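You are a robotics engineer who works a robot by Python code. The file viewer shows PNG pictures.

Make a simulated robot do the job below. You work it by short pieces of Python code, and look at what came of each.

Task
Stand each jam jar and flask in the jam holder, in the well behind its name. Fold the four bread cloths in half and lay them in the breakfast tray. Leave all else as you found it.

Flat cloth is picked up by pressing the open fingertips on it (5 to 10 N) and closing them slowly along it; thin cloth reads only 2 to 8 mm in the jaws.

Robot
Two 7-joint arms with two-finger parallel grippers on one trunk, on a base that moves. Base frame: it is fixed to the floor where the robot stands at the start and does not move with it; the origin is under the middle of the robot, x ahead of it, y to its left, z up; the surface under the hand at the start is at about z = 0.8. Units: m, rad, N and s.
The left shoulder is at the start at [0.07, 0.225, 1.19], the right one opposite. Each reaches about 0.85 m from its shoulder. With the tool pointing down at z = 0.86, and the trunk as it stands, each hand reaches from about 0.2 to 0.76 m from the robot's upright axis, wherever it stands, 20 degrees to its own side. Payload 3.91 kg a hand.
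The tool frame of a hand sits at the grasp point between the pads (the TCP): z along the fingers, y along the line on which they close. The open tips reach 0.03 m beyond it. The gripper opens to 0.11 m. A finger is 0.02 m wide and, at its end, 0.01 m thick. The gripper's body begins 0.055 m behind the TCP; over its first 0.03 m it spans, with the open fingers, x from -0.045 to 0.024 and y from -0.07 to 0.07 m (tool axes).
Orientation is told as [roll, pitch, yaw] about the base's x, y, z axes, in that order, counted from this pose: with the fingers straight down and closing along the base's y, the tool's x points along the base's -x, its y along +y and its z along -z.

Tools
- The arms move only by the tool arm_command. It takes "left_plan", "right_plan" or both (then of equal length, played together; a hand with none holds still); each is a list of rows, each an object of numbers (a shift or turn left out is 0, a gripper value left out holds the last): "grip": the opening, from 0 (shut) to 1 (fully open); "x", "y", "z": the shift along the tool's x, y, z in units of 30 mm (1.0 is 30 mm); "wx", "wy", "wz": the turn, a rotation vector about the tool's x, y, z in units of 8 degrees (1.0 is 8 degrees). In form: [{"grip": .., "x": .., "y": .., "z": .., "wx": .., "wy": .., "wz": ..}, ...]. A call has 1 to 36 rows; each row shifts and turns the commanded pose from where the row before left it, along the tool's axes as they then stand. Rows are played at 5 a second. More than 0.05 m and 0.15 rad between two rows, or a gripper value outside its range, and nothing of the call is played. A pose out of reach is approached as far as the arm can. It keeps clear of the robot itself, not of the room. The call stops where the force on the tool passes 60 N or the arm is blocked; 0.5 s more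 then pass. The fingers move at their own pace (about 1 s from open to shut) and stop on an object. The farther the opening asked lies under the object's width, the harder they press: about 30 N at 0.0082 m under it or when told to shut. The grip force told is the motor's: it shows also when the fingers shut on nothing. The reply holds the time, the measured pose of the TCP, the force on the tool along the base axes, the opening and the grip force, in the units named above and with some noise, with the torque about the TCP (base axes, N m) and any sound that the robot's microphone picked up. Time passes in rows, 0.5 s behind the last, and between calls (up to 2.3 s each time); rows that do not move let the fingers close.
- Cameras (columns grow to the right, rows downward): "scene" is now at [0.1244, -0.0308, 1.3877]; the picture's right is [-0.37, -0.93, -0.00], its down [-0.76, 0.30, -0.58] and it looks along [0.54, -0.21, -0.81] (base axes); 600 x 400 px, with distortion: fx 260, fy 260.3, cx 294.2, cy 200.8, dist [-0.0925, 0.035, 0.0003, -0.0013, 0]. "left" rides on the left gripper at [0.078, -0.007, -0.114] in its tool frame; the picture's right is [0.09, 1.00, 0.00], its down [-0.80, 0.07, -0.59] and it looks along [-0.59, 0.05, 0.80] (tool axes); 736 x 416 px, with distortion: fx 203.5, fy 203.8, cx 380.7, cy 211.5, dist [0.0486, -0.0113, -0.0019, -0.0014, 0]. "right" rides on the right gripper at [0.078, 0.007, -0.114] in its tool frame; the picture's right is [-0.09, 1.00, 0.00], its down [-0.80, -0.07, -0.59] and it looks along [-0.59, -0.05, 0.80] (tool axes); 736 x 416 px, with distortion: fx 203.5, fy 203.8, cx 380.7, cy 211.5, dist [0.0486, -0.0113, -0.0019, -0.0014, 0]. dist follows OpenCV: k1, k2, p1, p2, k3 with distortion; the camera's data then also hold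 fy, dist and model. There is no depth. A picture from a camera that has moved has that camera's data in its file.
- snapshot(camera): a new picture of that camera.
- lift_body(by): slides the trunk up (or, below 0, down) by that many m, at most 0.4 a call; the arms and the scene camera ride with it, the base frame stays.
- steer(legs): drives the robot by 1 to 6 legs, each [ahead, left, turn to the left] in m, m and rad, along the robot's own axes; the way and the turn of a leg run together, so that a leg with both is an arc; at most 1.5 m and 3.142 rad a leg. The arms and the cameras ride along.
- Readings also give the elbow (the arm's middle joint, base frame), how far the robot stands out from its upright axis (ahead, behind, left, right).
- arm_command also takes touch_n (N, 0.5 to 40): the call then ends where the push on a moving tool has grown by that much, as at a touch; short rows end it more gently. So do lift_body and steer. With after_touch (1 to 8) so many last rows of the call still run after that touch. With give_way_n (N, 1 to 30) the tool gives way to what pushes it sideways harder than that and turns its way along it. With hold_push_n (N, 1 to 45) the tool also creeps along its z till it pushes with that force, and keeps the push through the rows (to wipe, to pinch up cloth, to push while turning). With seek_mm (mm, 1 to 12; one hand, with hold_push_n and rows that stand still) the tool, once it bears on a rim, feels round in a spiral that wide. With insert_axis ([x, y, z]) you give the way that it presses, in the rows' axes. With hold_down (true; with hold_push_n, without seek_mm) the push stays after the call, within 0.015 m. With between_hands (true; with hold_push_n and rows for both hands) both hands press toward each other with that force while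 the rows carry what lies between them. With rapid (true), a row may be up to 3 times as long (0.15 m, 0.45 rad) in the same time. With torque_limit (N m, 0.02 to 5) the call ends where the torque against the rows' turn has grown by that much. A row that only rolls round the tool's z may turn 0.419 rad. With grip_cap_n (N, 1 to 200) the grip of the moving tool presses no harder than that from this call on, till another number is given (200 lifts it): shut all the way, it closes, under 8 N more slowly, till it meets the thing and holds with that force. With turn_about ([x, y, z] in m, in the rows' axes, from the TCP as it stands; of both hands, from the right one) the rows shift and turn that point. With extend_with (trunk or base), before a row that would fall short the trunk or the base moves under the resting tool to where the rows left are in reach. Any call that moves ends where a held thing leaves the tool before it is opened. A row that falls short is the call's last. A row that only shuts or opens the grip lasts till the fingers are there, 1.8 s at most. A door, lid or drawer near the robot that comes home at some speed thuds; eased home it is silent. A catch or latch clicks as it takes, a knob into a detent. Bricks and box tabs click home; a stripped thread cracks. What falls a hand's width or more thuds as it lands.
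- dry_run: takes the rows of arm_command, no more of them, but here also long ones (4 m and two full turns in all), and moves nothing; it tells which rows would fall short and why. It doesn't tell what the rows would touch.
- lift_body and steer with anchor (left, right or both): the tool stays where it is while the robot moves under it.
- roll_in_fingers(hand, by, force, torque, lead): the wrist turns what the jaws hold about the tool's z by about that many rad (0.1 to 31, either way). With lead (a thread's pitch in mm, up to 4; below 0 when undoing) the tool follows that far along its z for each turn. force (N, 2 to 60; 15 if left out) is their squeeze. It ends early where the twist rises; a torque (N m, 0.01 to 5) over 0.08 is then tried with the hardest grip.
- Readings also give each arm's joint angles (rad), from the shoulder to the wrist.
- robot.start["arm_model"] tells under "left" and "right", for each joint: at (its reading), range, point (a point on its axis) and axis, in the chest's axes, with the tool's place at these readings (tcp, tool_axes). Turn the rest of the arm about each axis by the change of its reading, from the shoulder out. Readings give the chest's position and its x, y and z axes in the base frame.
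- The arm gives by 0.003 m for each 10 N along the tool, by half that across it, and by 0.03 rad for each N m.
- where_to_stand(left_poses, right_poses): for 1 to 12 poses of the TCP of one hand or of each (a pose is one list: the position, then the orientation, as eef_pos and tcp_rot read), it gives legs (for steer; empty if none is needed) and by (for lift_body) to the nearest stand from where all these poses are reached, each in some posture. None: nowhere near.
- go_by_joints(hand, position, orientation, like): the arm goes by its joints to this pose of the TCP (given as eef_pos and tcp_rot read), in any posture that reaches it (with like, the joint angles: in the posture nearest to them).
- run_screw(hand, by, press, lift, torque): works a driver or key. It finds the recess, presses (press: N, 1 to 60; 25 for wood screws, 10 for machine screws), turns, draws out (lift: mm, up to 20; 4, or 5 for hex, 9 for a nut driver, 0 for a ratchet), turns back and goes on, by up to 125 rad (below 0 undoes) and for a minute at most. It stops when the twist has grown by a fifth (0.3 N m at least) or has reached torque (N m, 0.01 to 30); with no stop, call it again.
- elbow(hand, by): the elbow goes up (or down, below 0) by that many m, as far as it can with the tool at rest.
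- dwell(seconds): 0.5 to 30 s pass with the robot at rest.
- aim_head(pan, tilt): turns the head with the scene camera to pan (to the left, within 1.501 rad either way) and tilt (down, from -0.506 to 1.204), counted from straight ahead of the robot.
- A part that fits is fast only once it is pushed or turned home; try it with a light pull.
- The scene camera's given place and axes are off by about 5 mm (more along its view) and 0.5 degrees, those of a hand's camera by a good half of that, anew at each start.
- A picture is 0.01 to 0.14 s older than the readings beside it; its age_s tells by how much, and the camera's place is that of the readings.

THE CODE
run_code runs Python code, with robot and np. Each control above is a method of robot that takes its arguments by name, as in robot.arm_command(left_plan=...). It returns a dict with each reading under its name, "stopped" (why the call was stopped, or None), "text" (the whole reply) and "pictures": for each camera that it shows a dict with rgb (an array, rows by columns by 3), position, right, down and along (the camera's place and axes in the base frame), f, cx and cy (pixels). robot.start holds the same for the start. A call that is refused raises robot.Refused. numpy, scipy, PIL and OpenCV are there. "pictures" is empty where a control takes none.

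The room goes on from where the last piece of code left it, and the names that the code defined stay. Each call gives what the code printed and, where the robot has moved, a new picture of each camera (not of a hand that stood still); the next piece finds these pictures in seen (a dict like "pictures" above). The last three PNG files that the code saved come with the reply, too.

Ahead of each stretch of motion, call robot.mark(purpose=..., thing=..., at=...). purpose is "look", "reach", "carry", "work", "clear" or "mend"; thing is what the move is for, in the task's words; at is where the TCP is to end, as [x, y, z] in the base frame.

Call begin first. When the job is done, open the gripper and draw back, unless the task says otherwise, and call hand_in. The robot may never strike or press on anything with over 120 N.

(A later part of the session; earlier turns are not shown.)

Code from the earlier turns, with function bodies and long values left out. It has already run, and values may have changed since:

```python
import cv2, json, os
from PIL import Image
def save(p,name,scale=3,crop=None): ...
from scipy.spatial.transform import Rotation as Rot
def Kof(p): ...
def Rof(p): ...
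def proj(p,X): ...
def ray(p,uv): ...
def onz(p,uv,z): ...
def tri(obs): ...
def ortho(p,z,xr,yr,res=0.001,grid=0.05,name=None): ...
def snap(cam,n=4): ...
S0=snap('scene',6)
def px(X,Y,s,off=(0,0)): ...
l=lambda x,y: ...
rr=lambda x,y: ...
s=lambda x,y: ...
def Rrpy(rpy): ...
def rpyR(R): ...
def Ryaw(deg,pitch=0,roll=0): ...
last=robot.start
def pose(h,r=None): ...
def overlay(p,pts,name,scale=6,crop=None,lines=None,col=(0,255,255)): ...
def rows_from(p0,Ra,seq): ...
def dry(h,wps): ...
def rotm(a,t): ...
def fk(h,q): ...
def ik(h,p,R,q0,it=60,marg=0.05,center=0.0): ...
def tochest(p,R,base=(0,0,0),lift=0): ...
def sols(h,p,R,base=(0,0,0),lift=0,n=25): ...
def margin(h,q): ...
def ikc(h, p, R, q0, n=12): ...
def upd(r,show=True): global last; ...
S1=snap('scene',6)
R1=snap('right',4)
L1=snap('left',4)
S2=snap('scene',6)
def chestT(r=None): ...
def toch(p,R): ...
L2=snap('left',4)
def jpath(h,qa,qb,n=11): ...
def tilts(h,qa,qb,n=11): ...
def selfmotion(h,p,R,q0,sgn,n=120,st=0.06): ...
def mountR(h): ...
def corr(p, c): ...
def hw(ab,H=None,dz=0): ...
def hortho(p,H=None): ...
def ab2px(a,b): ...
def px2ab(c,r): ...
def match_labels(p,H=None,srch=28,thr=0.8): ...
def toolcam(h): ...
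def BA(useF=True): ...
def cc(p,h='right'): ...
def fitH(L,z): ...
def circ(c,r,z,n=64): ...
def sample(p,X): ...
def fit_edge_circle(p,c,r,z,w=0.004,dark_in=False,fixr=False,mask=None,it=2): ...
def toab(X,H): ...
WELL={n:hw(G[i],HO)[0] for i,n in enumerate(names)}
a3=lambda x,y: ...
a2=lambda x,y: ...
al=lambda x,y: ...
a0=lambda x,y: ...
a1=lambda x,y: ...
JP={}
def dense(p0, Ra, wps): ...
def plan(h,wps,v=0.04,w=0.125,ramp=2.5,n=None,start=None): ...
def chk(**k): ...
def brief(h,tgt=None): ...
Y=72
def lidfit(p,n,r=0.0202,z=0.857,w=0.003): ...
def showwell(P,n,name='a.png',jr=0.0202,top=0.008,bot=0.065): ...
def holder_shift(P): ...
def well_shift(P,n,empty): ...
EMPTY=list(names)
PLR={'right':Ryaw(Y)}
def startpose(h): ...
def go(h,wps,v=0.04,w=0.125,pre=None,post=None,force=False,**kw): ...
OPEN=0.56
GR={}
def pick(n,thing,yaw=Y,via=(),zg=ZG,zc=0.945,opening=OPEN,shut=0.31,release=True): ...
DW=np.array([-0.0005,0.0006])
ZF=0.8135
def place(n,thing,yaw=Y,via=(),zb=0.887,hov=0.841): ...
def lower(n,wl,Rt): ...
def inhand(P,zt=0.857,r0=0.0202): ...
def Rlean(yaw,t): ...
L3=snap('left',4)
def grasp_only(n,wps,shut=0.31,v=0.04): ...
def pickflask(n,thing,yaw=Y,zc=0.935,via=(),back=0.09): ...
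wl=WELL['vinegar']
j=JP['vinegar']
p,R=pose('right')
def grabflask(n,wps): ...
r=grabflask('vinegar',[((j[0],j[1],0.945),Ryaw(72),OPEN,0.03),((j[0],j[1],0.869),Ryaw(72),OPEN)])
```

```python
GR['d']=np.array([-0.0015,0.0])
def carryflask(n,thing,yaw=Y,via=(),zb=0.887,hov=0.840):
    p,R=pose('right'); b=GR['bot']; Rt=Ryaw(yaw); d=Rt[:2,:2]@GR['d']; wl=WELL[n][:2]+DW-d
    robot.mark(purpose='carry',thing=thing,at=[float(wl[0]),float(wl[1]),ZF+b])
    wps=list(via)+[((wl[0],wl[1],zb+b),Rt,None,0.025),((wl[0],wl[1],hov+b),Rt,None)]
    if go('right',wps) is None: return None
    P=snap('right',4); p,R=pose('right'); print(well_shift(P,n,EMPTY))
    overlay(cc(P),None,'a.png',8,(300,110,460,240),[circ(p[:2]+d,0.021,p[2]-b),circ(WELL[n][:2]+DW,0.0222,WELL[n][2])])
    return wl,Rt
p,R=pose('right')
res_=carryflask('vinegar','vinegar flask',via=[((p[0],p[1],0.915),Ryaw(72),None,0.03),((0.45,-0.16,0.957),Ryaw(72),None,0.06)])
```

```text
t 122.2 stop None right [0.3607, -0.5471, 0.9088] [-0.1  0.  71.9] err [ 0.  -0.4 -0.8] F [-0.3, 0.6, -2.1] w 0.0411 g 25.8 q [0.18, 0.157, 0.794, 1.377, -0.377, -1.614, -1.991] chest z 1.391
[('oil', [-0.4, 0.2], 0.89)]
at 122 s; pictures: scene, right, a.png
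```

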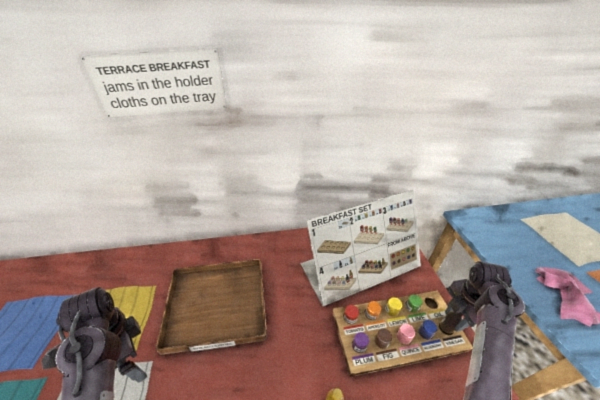

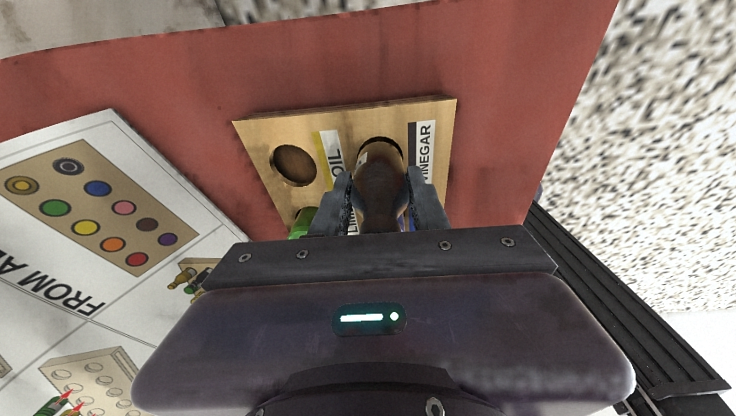

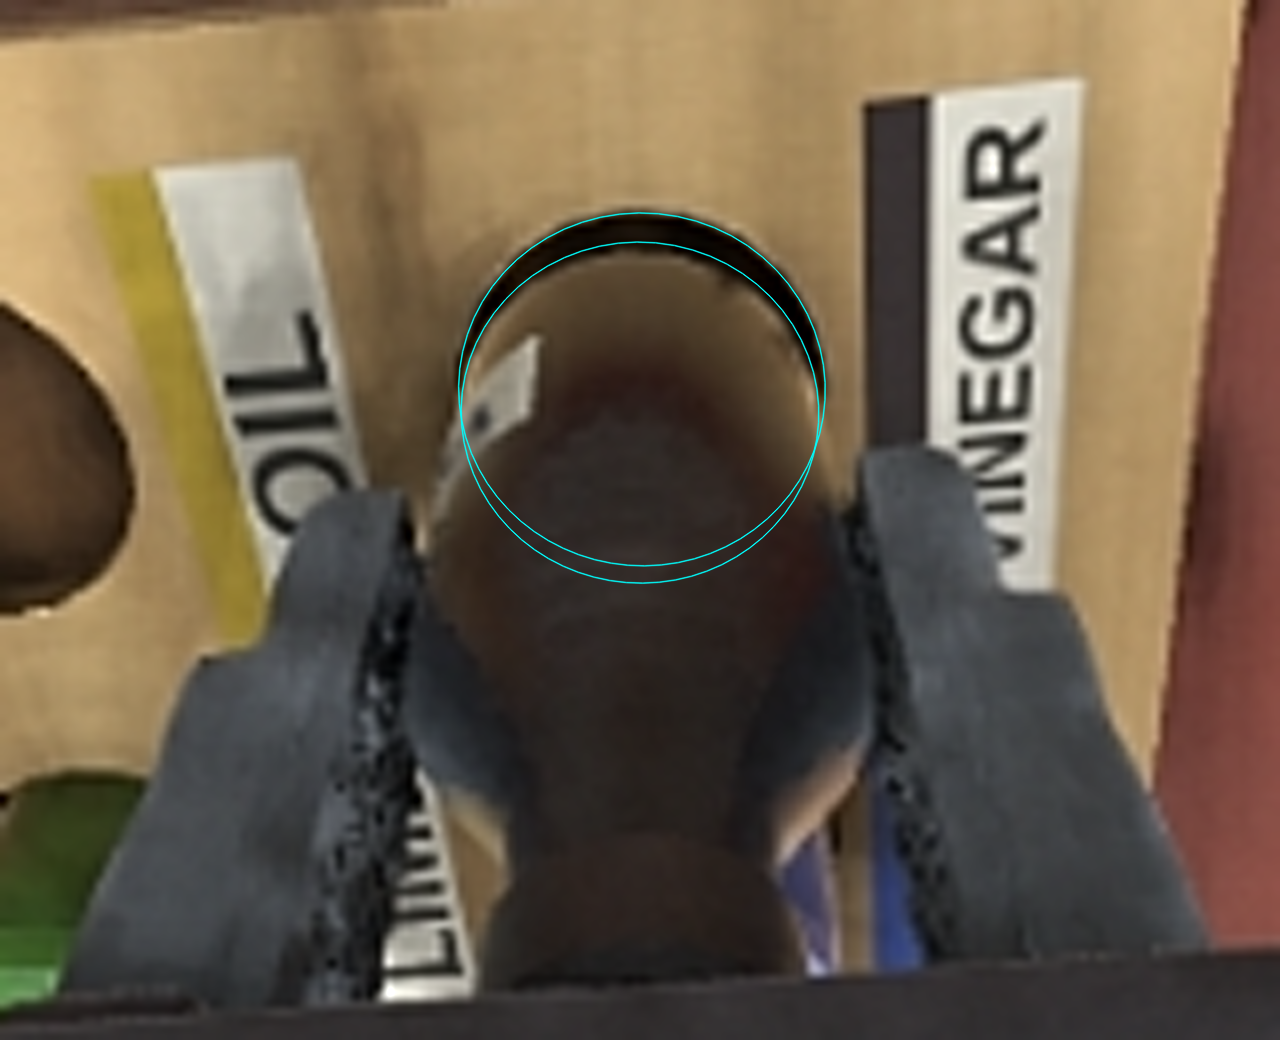

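```python
wl,Rt=res_
print(lower('vinegar',wl+Rt[:2,0]*0.0002,Rt))
```

```text
t 124.6 stop stopped in row 9 (right hand): the force on the tool changed by as much as was asked; the commanded pose now lies on the row's line, as far along as the tool got right [0.3608, -0.5467, 0.883] [-0.1  0.1 71.9] err [0.2 0.2 4.9] F [0.5, -0.2, 0.8] w 0.0411 g 25.3 q [0.166, 0.178, 0.766, 1.3, -0.37, -1.536, -1.974] chest z 1.391
bottom at 0.8134
True
at 125 s; pictures: scene, right
```

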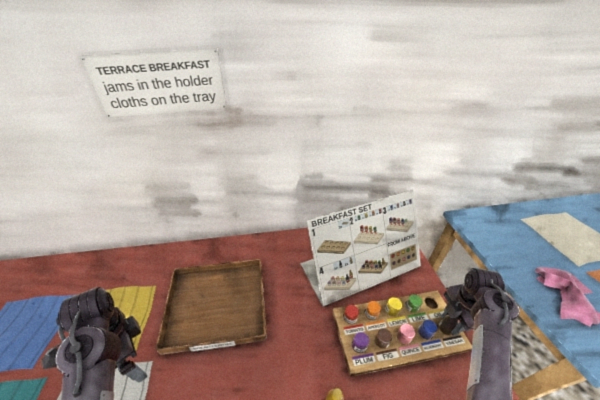

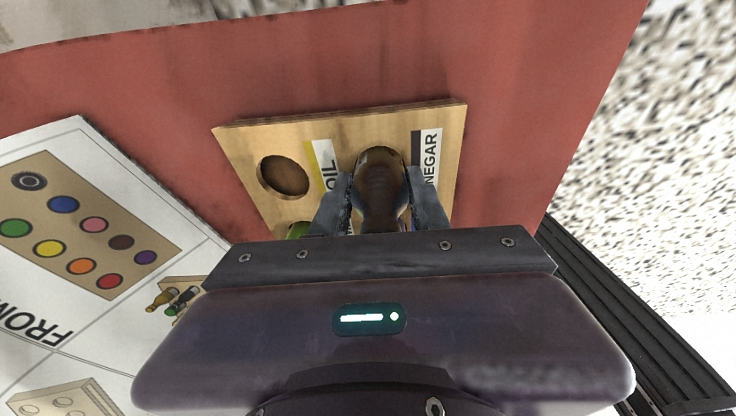

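```python
j=JP['oil']; p,R=pose('right')
robot.mark(purpose='reach',thing='oil flask',at=[float(j[0]),float(j[1]),0.869])
wps=[((p[0],p[1],0.962),Ryaw(72),OPEN,0.02),((j[0],j[1],0.95),Ryaw(72),OPEN,0.02),((j[0],j[1],0.869),Ryaw(72),OPEN)]
r=go('right',wps,pre=[dict(grip=OPEN)],post=[dict(grip=0.30)])
if r is not None:
    P=snap('right',4); p,R=pose('right'); n='oil'
    GR.update(n=n,bot=p[2]-0.80,top=p[2]-j[2],d=R[:2,:2].T@(j[:2]-p[:2])*np.array([1,0]),P=P); print(GR['d']*1000)
    overlay(cc(P),None,'a.png',8,(300,120,460,250),[circ(p,0.012,j[2]),circ(p,0.021,0.80),circ(p,0.021,0.855)])
```

```text
t 130.8 stop None right [0.3624, -0.139, 0.871] [ 0.  -0.1 72.3] err [-0.1  1.1  2. ] F [0.2, 1.7, 1.3] w 0.041 g 29.6 q [-0.466, 0.183, -0.344, 1.967, -0.042, -1.466, -1.14] chest z 1.3913
[ 1.04 -0.  ]
at 131 s; pictures: scene, right, a.png
```

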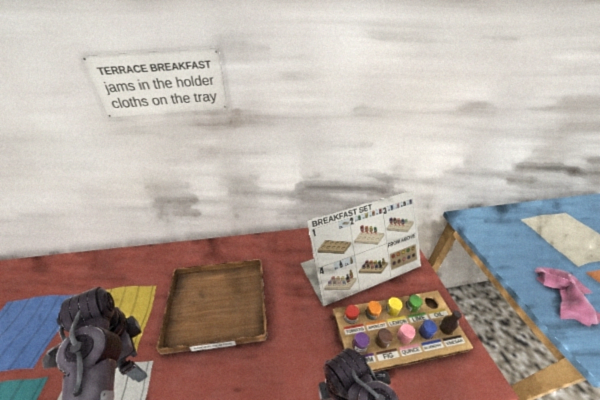

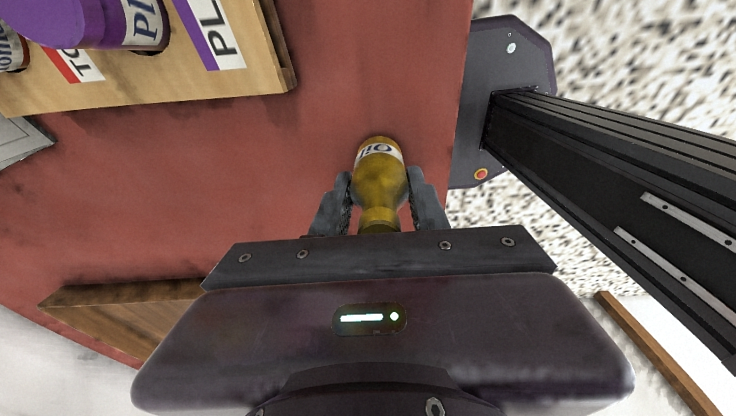

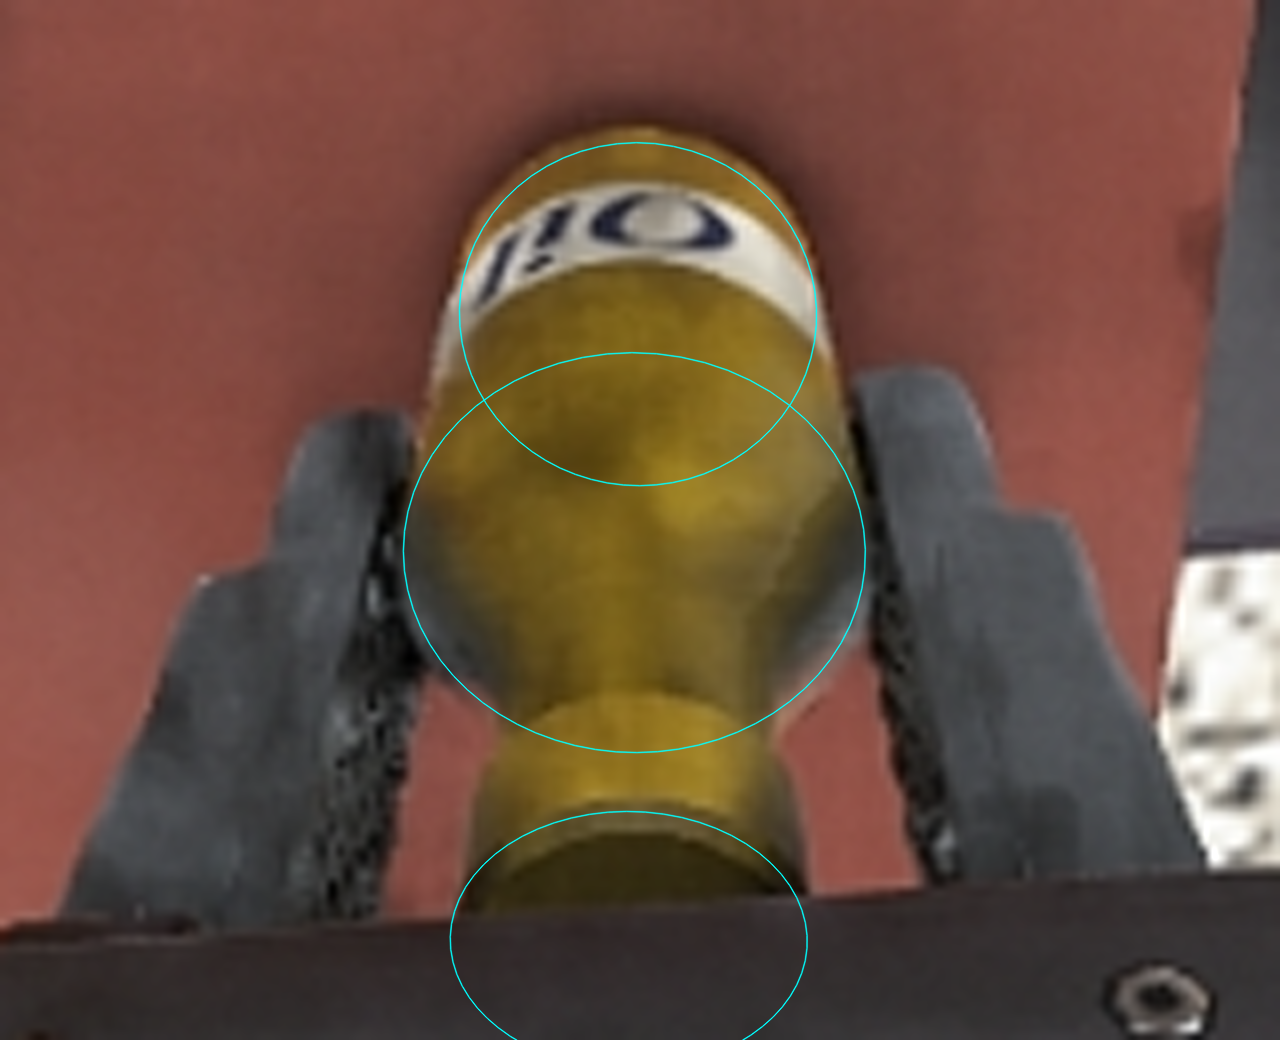

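```python
GR['d']=np.array([0.0016,0.0]); p,R=pose('right')
res_=carryflask('oil','oil flask',via=[((p[0],p[1],0.958),Ryaw(72),None,0.035),((0.455,-0.44,0.958),Ryaw(72),None,0.06)])
```

```text
t 134.7 stop None right [0.4419, -0.5707, 0.9084] [ 0.  -0.2 71.9] err [-1.2 -1.  -2.6] F [0.6, 2.7, 0.1] w 0.041 g 30.0 q [0.384, 0.281, 0.592, 1.063, -0.22, -1.532, -1.99] chest z 1.3913
[]
at 135 s; pictures: scene, right, a.png
```

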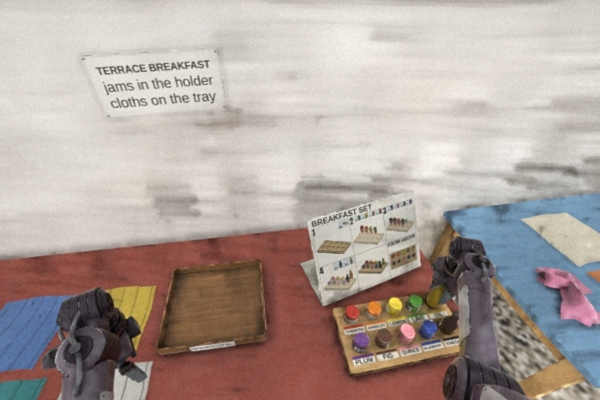

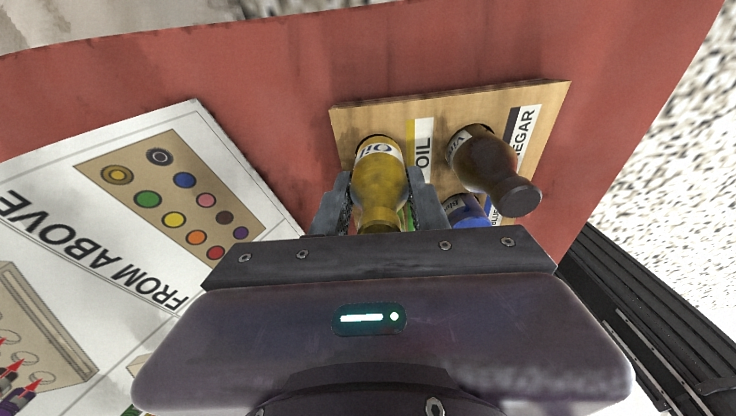

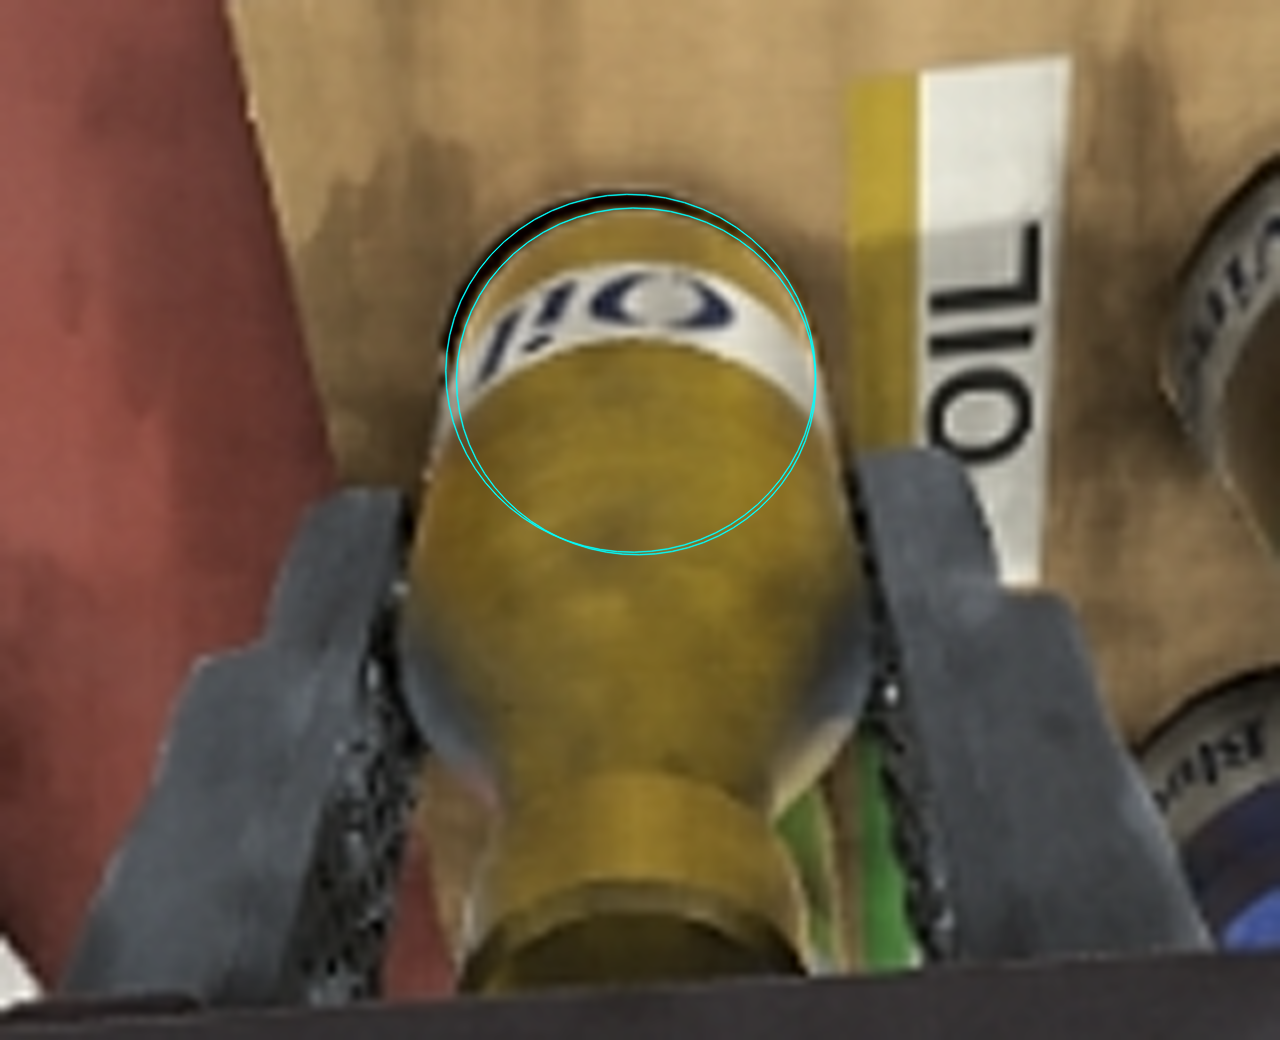

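```python
wl,Rt=res_
print(lower('oil',wl+np.array([0.0003,0]),Rt))
TH=-0.304; EU=np.array([np.cos(TH),np.sin(TH),0]); EV=np.array([-np.sin(TH),np.cos(TH),0])
def W(u,v,z): return u*EU+v*EV+np.array([0,0,z])
def UV(X): X=np.asarray(X); return np.stack([X[...,:2]@EU[:2],X[...,:2]@EV[:2]]+([X[...,2]] if X.shape[-1]==3 else []),-1)
def tortho(p,z,ur,vr,res=0.001,grid=0.05,name=None):
    us=np.arange(ur[1],ur[0],-res); vs=np.arange(vr[1],vr[0],-res); U,V=np.meshgrid(us,vs,indexing='ij')
    X=U.reshape(-1,1)*EU+V.reshape(-1,1)*EV+np.array([0,0,z])
    uv=proj(p,X).reshape(*U.shape,2).astype(np.float32); im=cv2.remap(p['rgb'],uv[...,0],uv[...,1],cv2.INTER_CUBIC)
    if grid:
        for u in np.arange(np.ceil(ur[0]/grid)*grid,ur[1],grid):
            r_=int(round((ur[1]-u)/res)); cv2.putText(im,'%.2f'%u,(0,r_+4),0,0.4,(0,255,255),1)
            for v in np.arange(np.ceil(vr[0]/grid)*grid,vr[1],grid):
                cv2.drawMarker(im,(int(round((vr[1]-v)/res)),r_),(0,200,255),cv2.MARKER_CROSS,6,1)
        for v in np.arange(np.ceil(vr[0]/grid)*grid,vr[1],grid):
            cv2.putText(im,'%.2f'%v,(int(round((vr[1]-v)/res))-16,12),0,0.4,(0,255,255),1)
    if name: Image.fromarray(im).save(name)
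    return im
tortho(S2,0.802,(0.28,0.92),(0.08,1.12),0.0007,name='a.png'); tortho(cc(L2,'left'),0.802,(0.28,0.92),(0.08,1.12),0.0007,name='b.png'); tortho(cc(L1,'left'),0.802,(0.28,0.92),(0.08,1.12),0.0007,name='c.png');
```

```text
t 137.2 stop stopped in row 9 (right hand): the force on the tool changed by as much as was asked; the commanded pose now lies on the row's line, as far along as the tool got right [0.444, -0.5706, 0.8848] [ 0.  -0.1 71.9] err [ 0.6 -0.9  5.3] F [1.3, 0.1, 1.5] w 0.041 g 29.6 q [0.396, 0.298, 0.567, 0.969, -0.216, -1.457, -1.979] chest z 1.3913
bottom at 0.8138
True
at 137 s; pictures: scene, right, a.png, b.png, c.png
```

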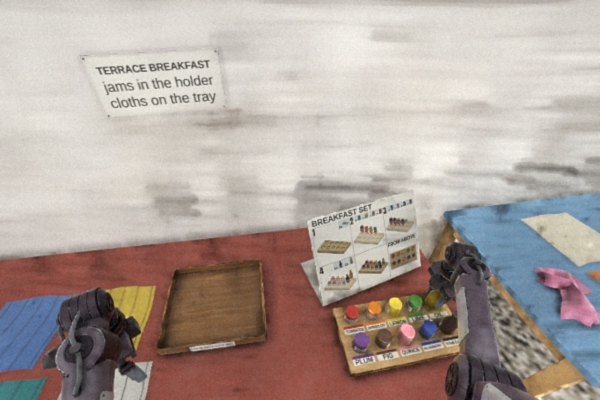

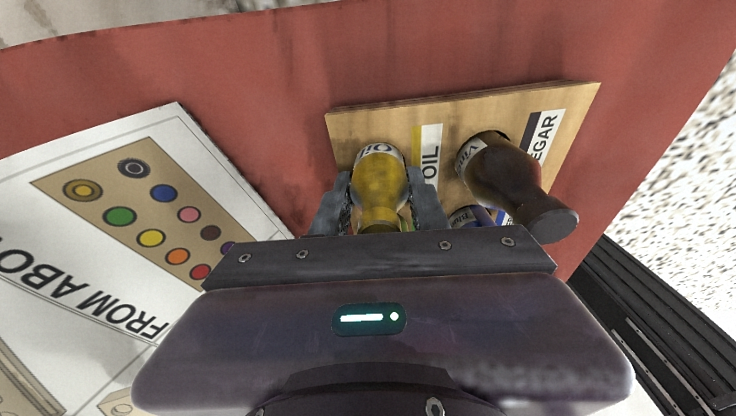

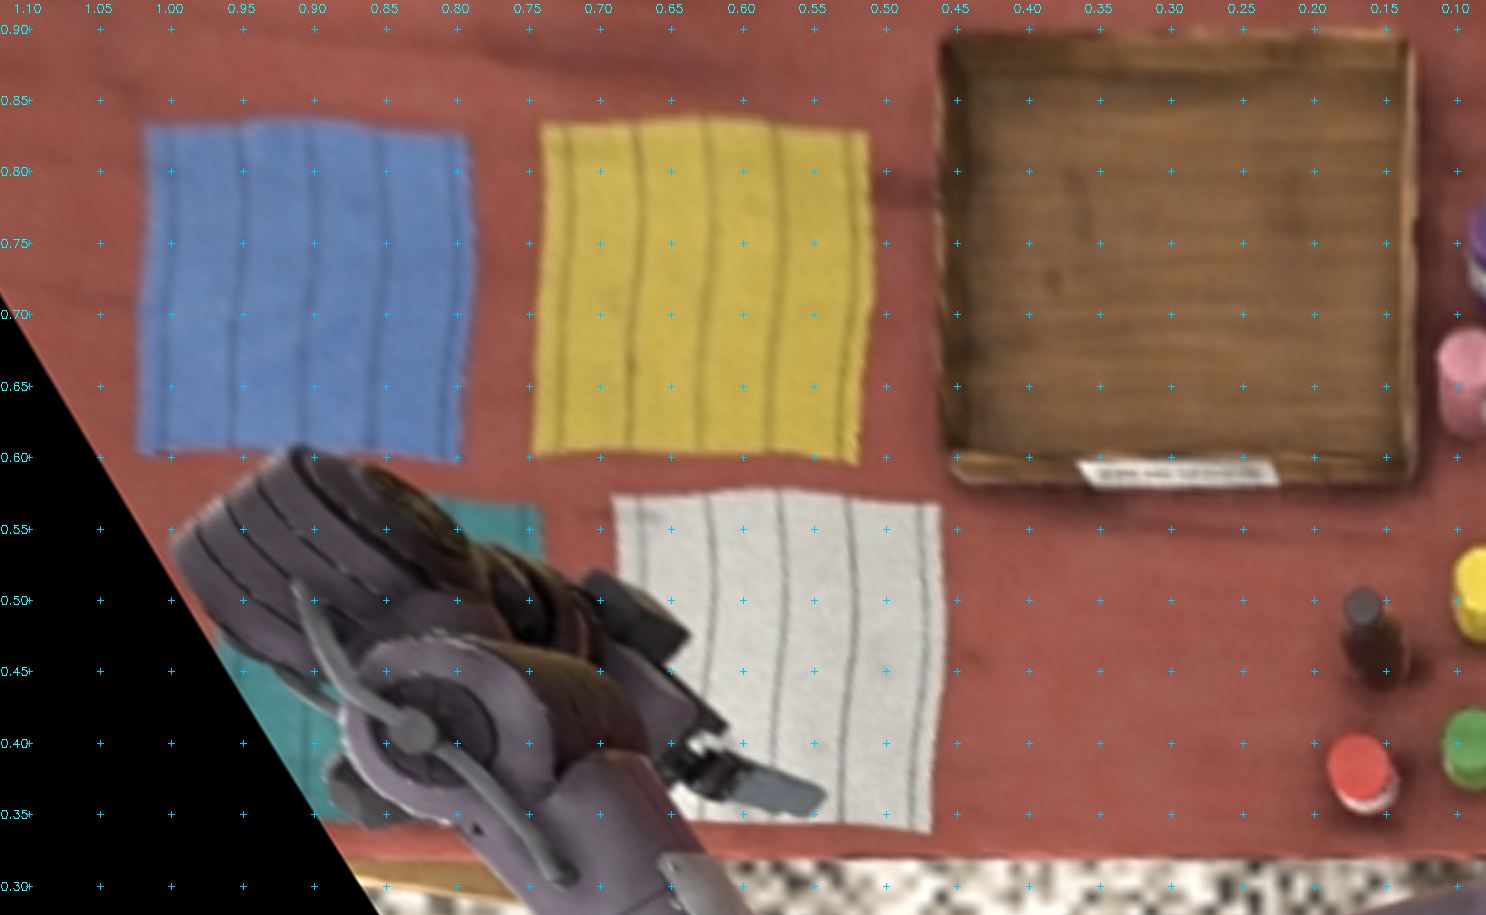

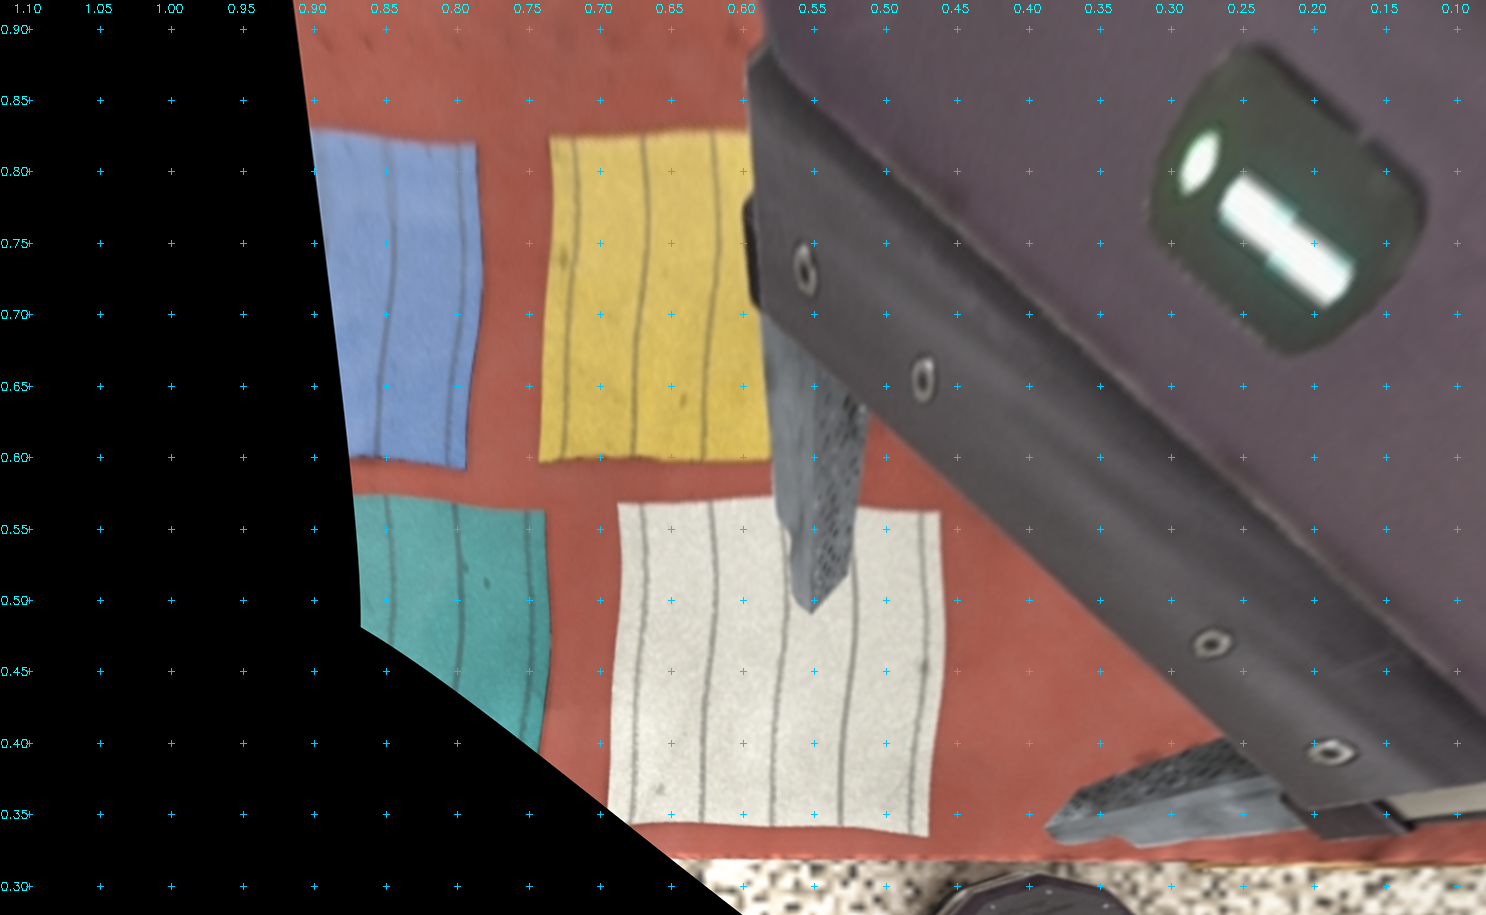

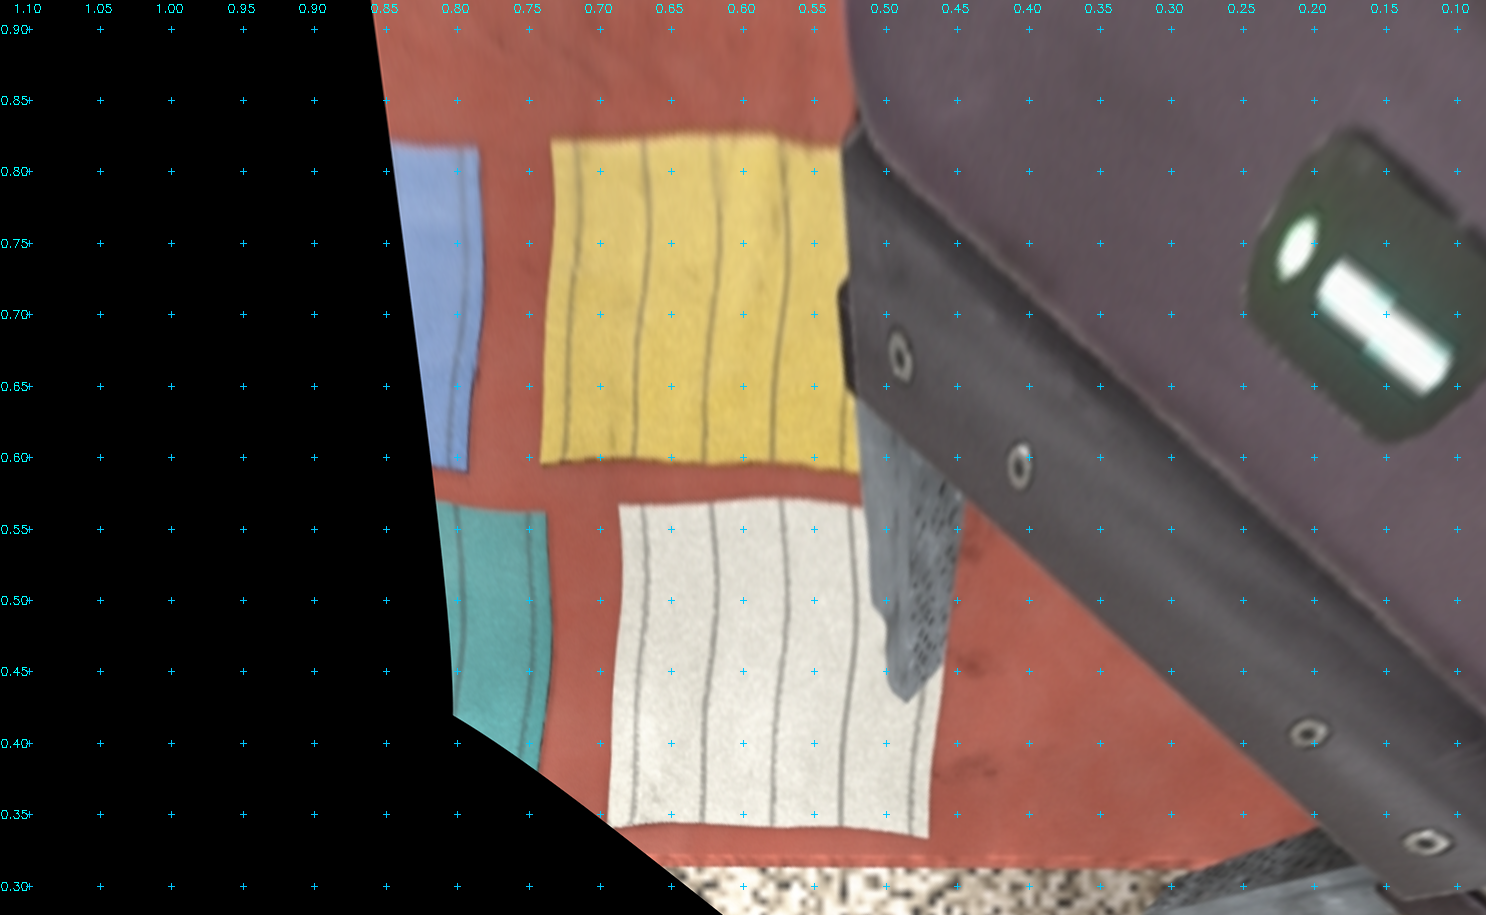

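```python
S6=snap('scene',6)
save(S6,'a.png',8,(140,245,290,370)); save(S2,'b.png',8,(160,160,290,260))
c_=np.hstack([cv2.resize(p['rgb'][250:400,0:150],None,fx=4,fy=4,interpolation=cv2.INTER_CUBIC) for p in (S0,S1,S2)]); Image.fromarray(c_).save('c.png')
def RH(h,t=0):
    # fingers close along u; cameras outward; t>0 leans the fingers away from the robot
    R=Ryaw(np.degrees(TH)+(90 if h=='right' else -90)); return Rot.from_rotvec(-EV*np.radians(t)).as_matrix()@R
def baseuv():
    c,A=chestT(); return UV(c-A@np.array([0.0045,-0.002,0]))[:2]
bu,bv=baseuv(); print(bu,bv)
def dry2(seqs,half=0.08):
    pl={}
    for h,sg in (('left',1),('right',-1)):
        p,R=pose(h); sq=[]
        if True: sq.append((p+np.array([0,0,0.08 if h=='right' else 0]),R,None))
        sq+=[(W(bu+a,bv+c+sg*half,z),RH(h,t),None) for a,c,z,t in seqs]
        pl[h+'_plan']=rows_from(p,R,sq)
    return robot.dry_run(**pl)['text']
for sq in ([(0.35,0,0.92,0),(0.35,0,0.83,0),(0.35,0,0.98,0)],[(0.30,0,0.92,0),(0.30,0,0.83,0),(0.30,0,0.98,0)],[(0.35,0,0.92,0),(0.56,0,0.92,0),(0.56,0,0.83,0),(0.56,0,0.98,0)],[(0.35,0,0.92,0),(0.56,0,0.98,0),(0.68,0,0.98,15),(0.68,0,0.93,15),(0.60,0,0.85,15)]):
    print(sq,dry2(sq)[:500])
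```

```text
0.10341763763297894 0.11237496571137803
[(0.35, 0, 0.92, 0), (0.35, 0, 0.83, 0), (0.35, 0, 0.98, 0)] every row is in reach
[(0.3, 0, 0.92, 0), (0.3, 0, 0.83, 0), (0.3, 0, 0.98, 0)] every row is in reach
[(0.35, 0, 0.92, 0), (0.56, 0, 0.92, 0), (0.56, 0, 0.83, 0), (0.56, 0, 0.98, 0)] every row is in reach
[(0.35, 0, 0.92, 0), (0.56, 0, 0.98, 0), (0.68, 0, 0.98, 15), (0.68, 0, 0.93, 15), (0.6, 0, 0.85, 15)] every row is in reach
at 137 s; pictures: scene, a.png, b.png, c.png
```

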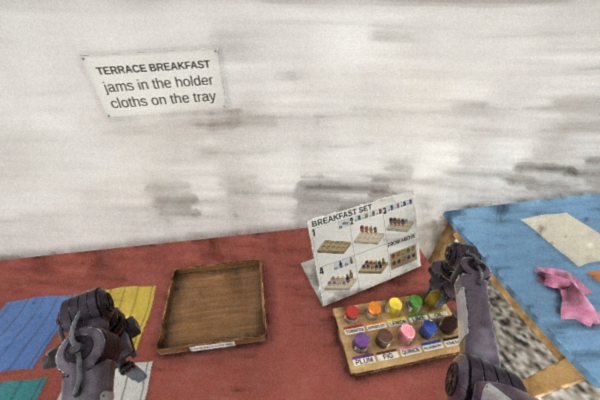

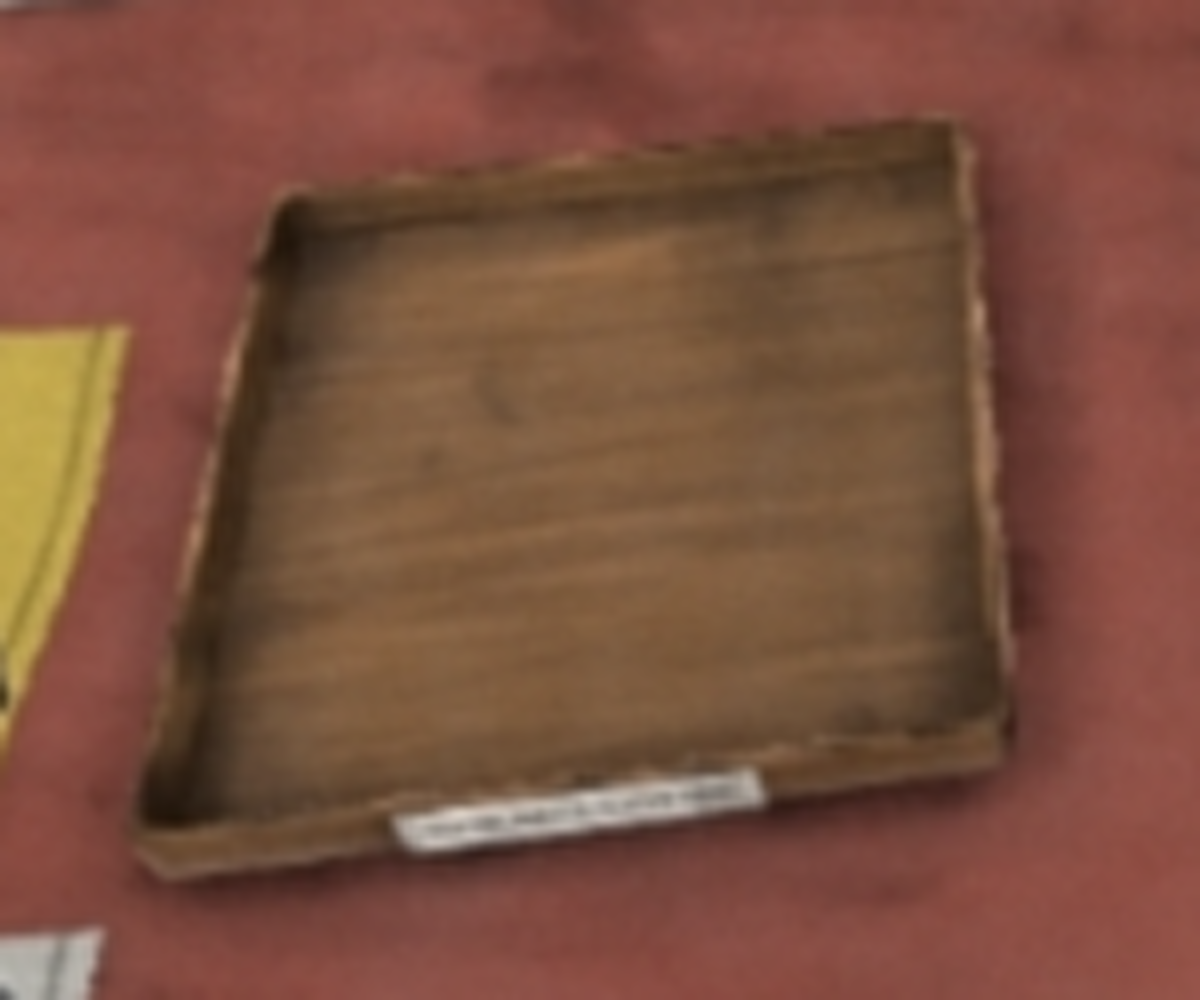

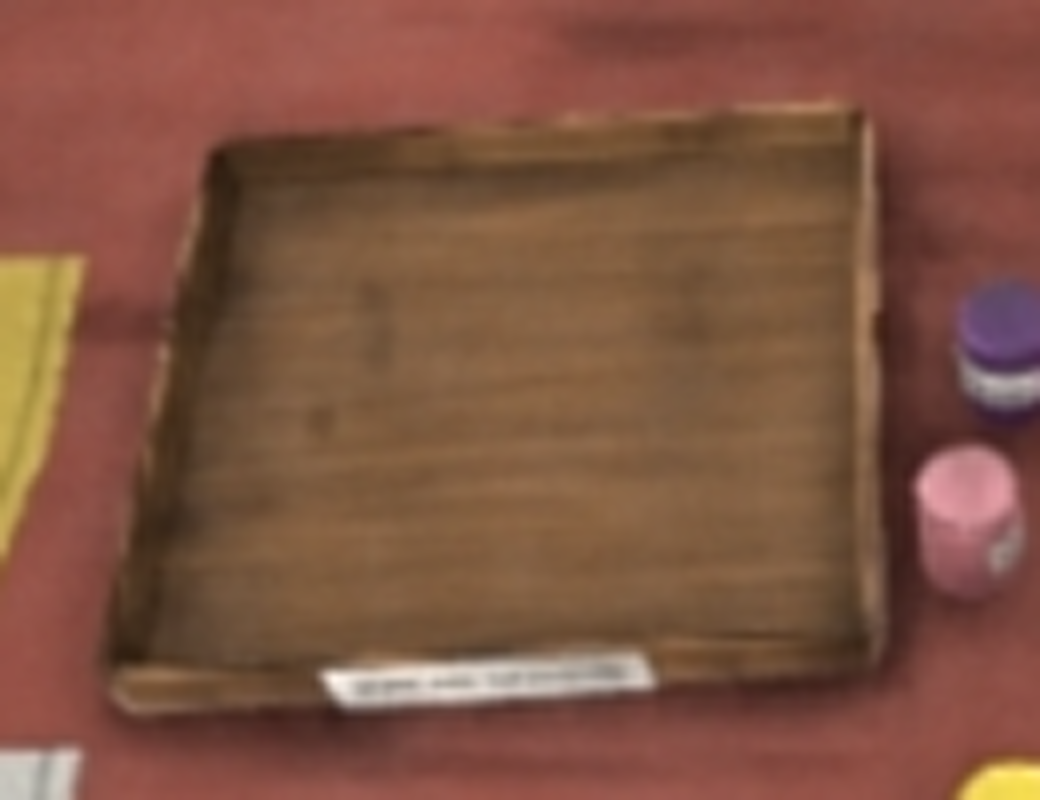

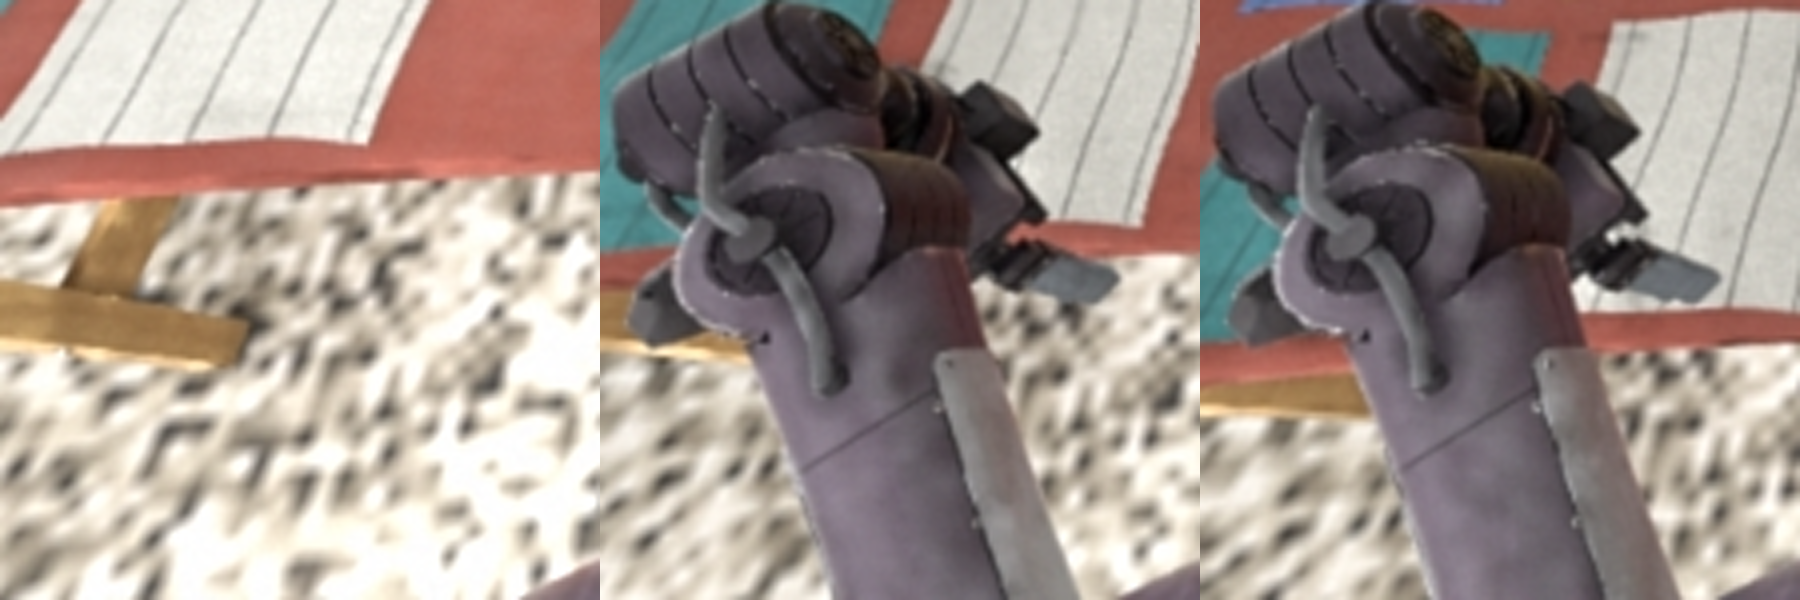

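```python
s6=lambda x,y:(S6,px(x,y,8,(140,245))); s2=lambda x,y:(S2,px(x,y,8,(160,160)))
for nm,o in (('NL',[s6(135,835),s2(108,680),(cc(L3,'left'),(459,143)),a2(1503,1290)]),('FL',[s6(280,195),s2(212,148),(cc(L3,'left'),(576,240))]),('NR',[s6(1012,715),s2(886,630),a3(765,1255),a2(690,1105)]),('FR',[s6(965,115),s2(872,103),(cc(R1),(588,277))])):
    X,e=tri(o); print(nm,UV(X),e)
tortho(cc(L3,'left'),0.83,(0.5,0.92),(0.08,0.6),0.0007,name='a.png');
def plan2(WL,WR,v=0.04,w=0.125,ramp=2.5):
    n=max(len(plan('left',WL,v,w,ramp,start=startpose('left'))[0]),len(plan('right',WR,v,w,ramp,start=startpose('right'))[0]))
    rl,sl=plan('left',WL,v,w,ramp,n=n,start=startpose('left')); rr_,sr=plan('right',WR,v,w,ramp,n=n,start=startpose('right'))
    return rl,rr_,sl,sr
def go2(WL,WR,v=0.04,w=0.125,ramp=2.5,pre=None,post=None,force=False,**kw):
    rl,rr_,sl,sr=plan2(WL,WR,v,w,ramp)
    pre=pre or ([],[]); post=post or ([],[])
    rl=pre[0]+rl+post[0]; rr_=pre[1]+rr_+post[1]
    t=chk(left_plan=rl,right_plan=rr_)
    if 'would fall short' in t and not force: print('NOT MOVED:',t); return None
    r=upd(robot.arm_command(left_plan=rl,right_plan=rr_,**kw),False); PLR['left']=sl[-1][1]; PLR['right']=sr[-1][1]; brief2(); return r
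def brief2():
    r=last; print('t',r['time'],'stop',r['stopped'],'base',np.round(baseuv(),3),'chest z',r['chest position'][2])
    for h in ('left','right'): print('  ',h,np.round(UV(np.array(r[h+'_eef_pos'])),4).tolist(),np.round(np.degrees(r[h+'_tcp_rot']),1),'F',r[h+'_wrist_force'],'w',r[h+'_width'],'g',r[h+'_grasp_force'],'q',r[h+'_joint angles'])
    for ln in r['text'].split('\n'):
        if any(k in ln.lower() for k in('sound','heard','thud','click','short')): print('  !!',ln)
HALF=0.08; GO=0.05/0.11
CL={'white':(0.454,0.576),'yellow':(0.710,0.625),'teal':(0.454,0.852),'blue':(0.711,0.902)}
p,R=pose('right')
robot.mark(purpose='clear',thing='oil flask',at=[float(p[0]),float(p[1]),0.965])
go('right',[((p[0],p[1],0.965),Ryaw(72),OPEN)],pre=[dict(grip=OPEN)])
RF=snap('right',3)
robot.mark(purpose='reach',thing='white bread cloth',at=W(CL['white'][0],CL['white'][1],0.83).tolist())
a=CL['white'][0]-0.15
r=go2([(W(bu+a,bv+HALF,0.90),RH('left'),GO)],[(W(0.50,-0.2,0.96),RH('right'),GO,0.08),(W(bu+a,bv-HALF,0.90),RH('right'),GO)])
```

```text
NL [0.582 0.446 0.828] [array([-0.6,  2.7]), array([-0.5,  0.8]), array([5.6, 6.5]), array([-0.9, -0.9])]
FL [0.869 0.446 0.828] [array([-0.4,  0.7]), array([ 0.9, -0.1]), array([2.3, 0.4])]
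NR [0.581 0.127 0.84 ] [array([0.3, 1.6]), array([-0.4,  0.1]), array([-0.8,  1.2]), array([-0.8,  1. ])]
FR [0.706 0.119 1.015] [array([1.3, 5.4]), array([-1.2,  0.3]), array([-1.6,  7.7])]
t 139.3 stop None right [0.444, -0.5696, 0.9649] [ 0.  -0.2 71.8] err [ 0.   1.  -0.1] F [-0.1, 0.9, -0.8] w 0.0619 g 0.0 q [0.4, 0.26, 0.625, 1.218, -0.265, -1.695, -1.965] chest z 1.3913
t 143.3 stop None base [0.101 0.113] chest z 1.3917
   left [0.4076, 0.1916, 0.9002] [   0.1   -0.1 -107.2] F [0.8, 0.7, 0.3] w 0.0503 g 0.0 q [-0.311, 0.188, -0.527, 1.951, 0.01, -1.585, -1.018]
   right [0.4061, 0.0318, 0.899] [-0.1  0.1 72.7] F [0.4, -0.2, -1.5] w 0.05 g 0.0 q [-0.311, 0.182, -0.51, 1.944, -0.106, -1.585, -0.932]
at 143 s; pictures: scene, right, left, a.png
```

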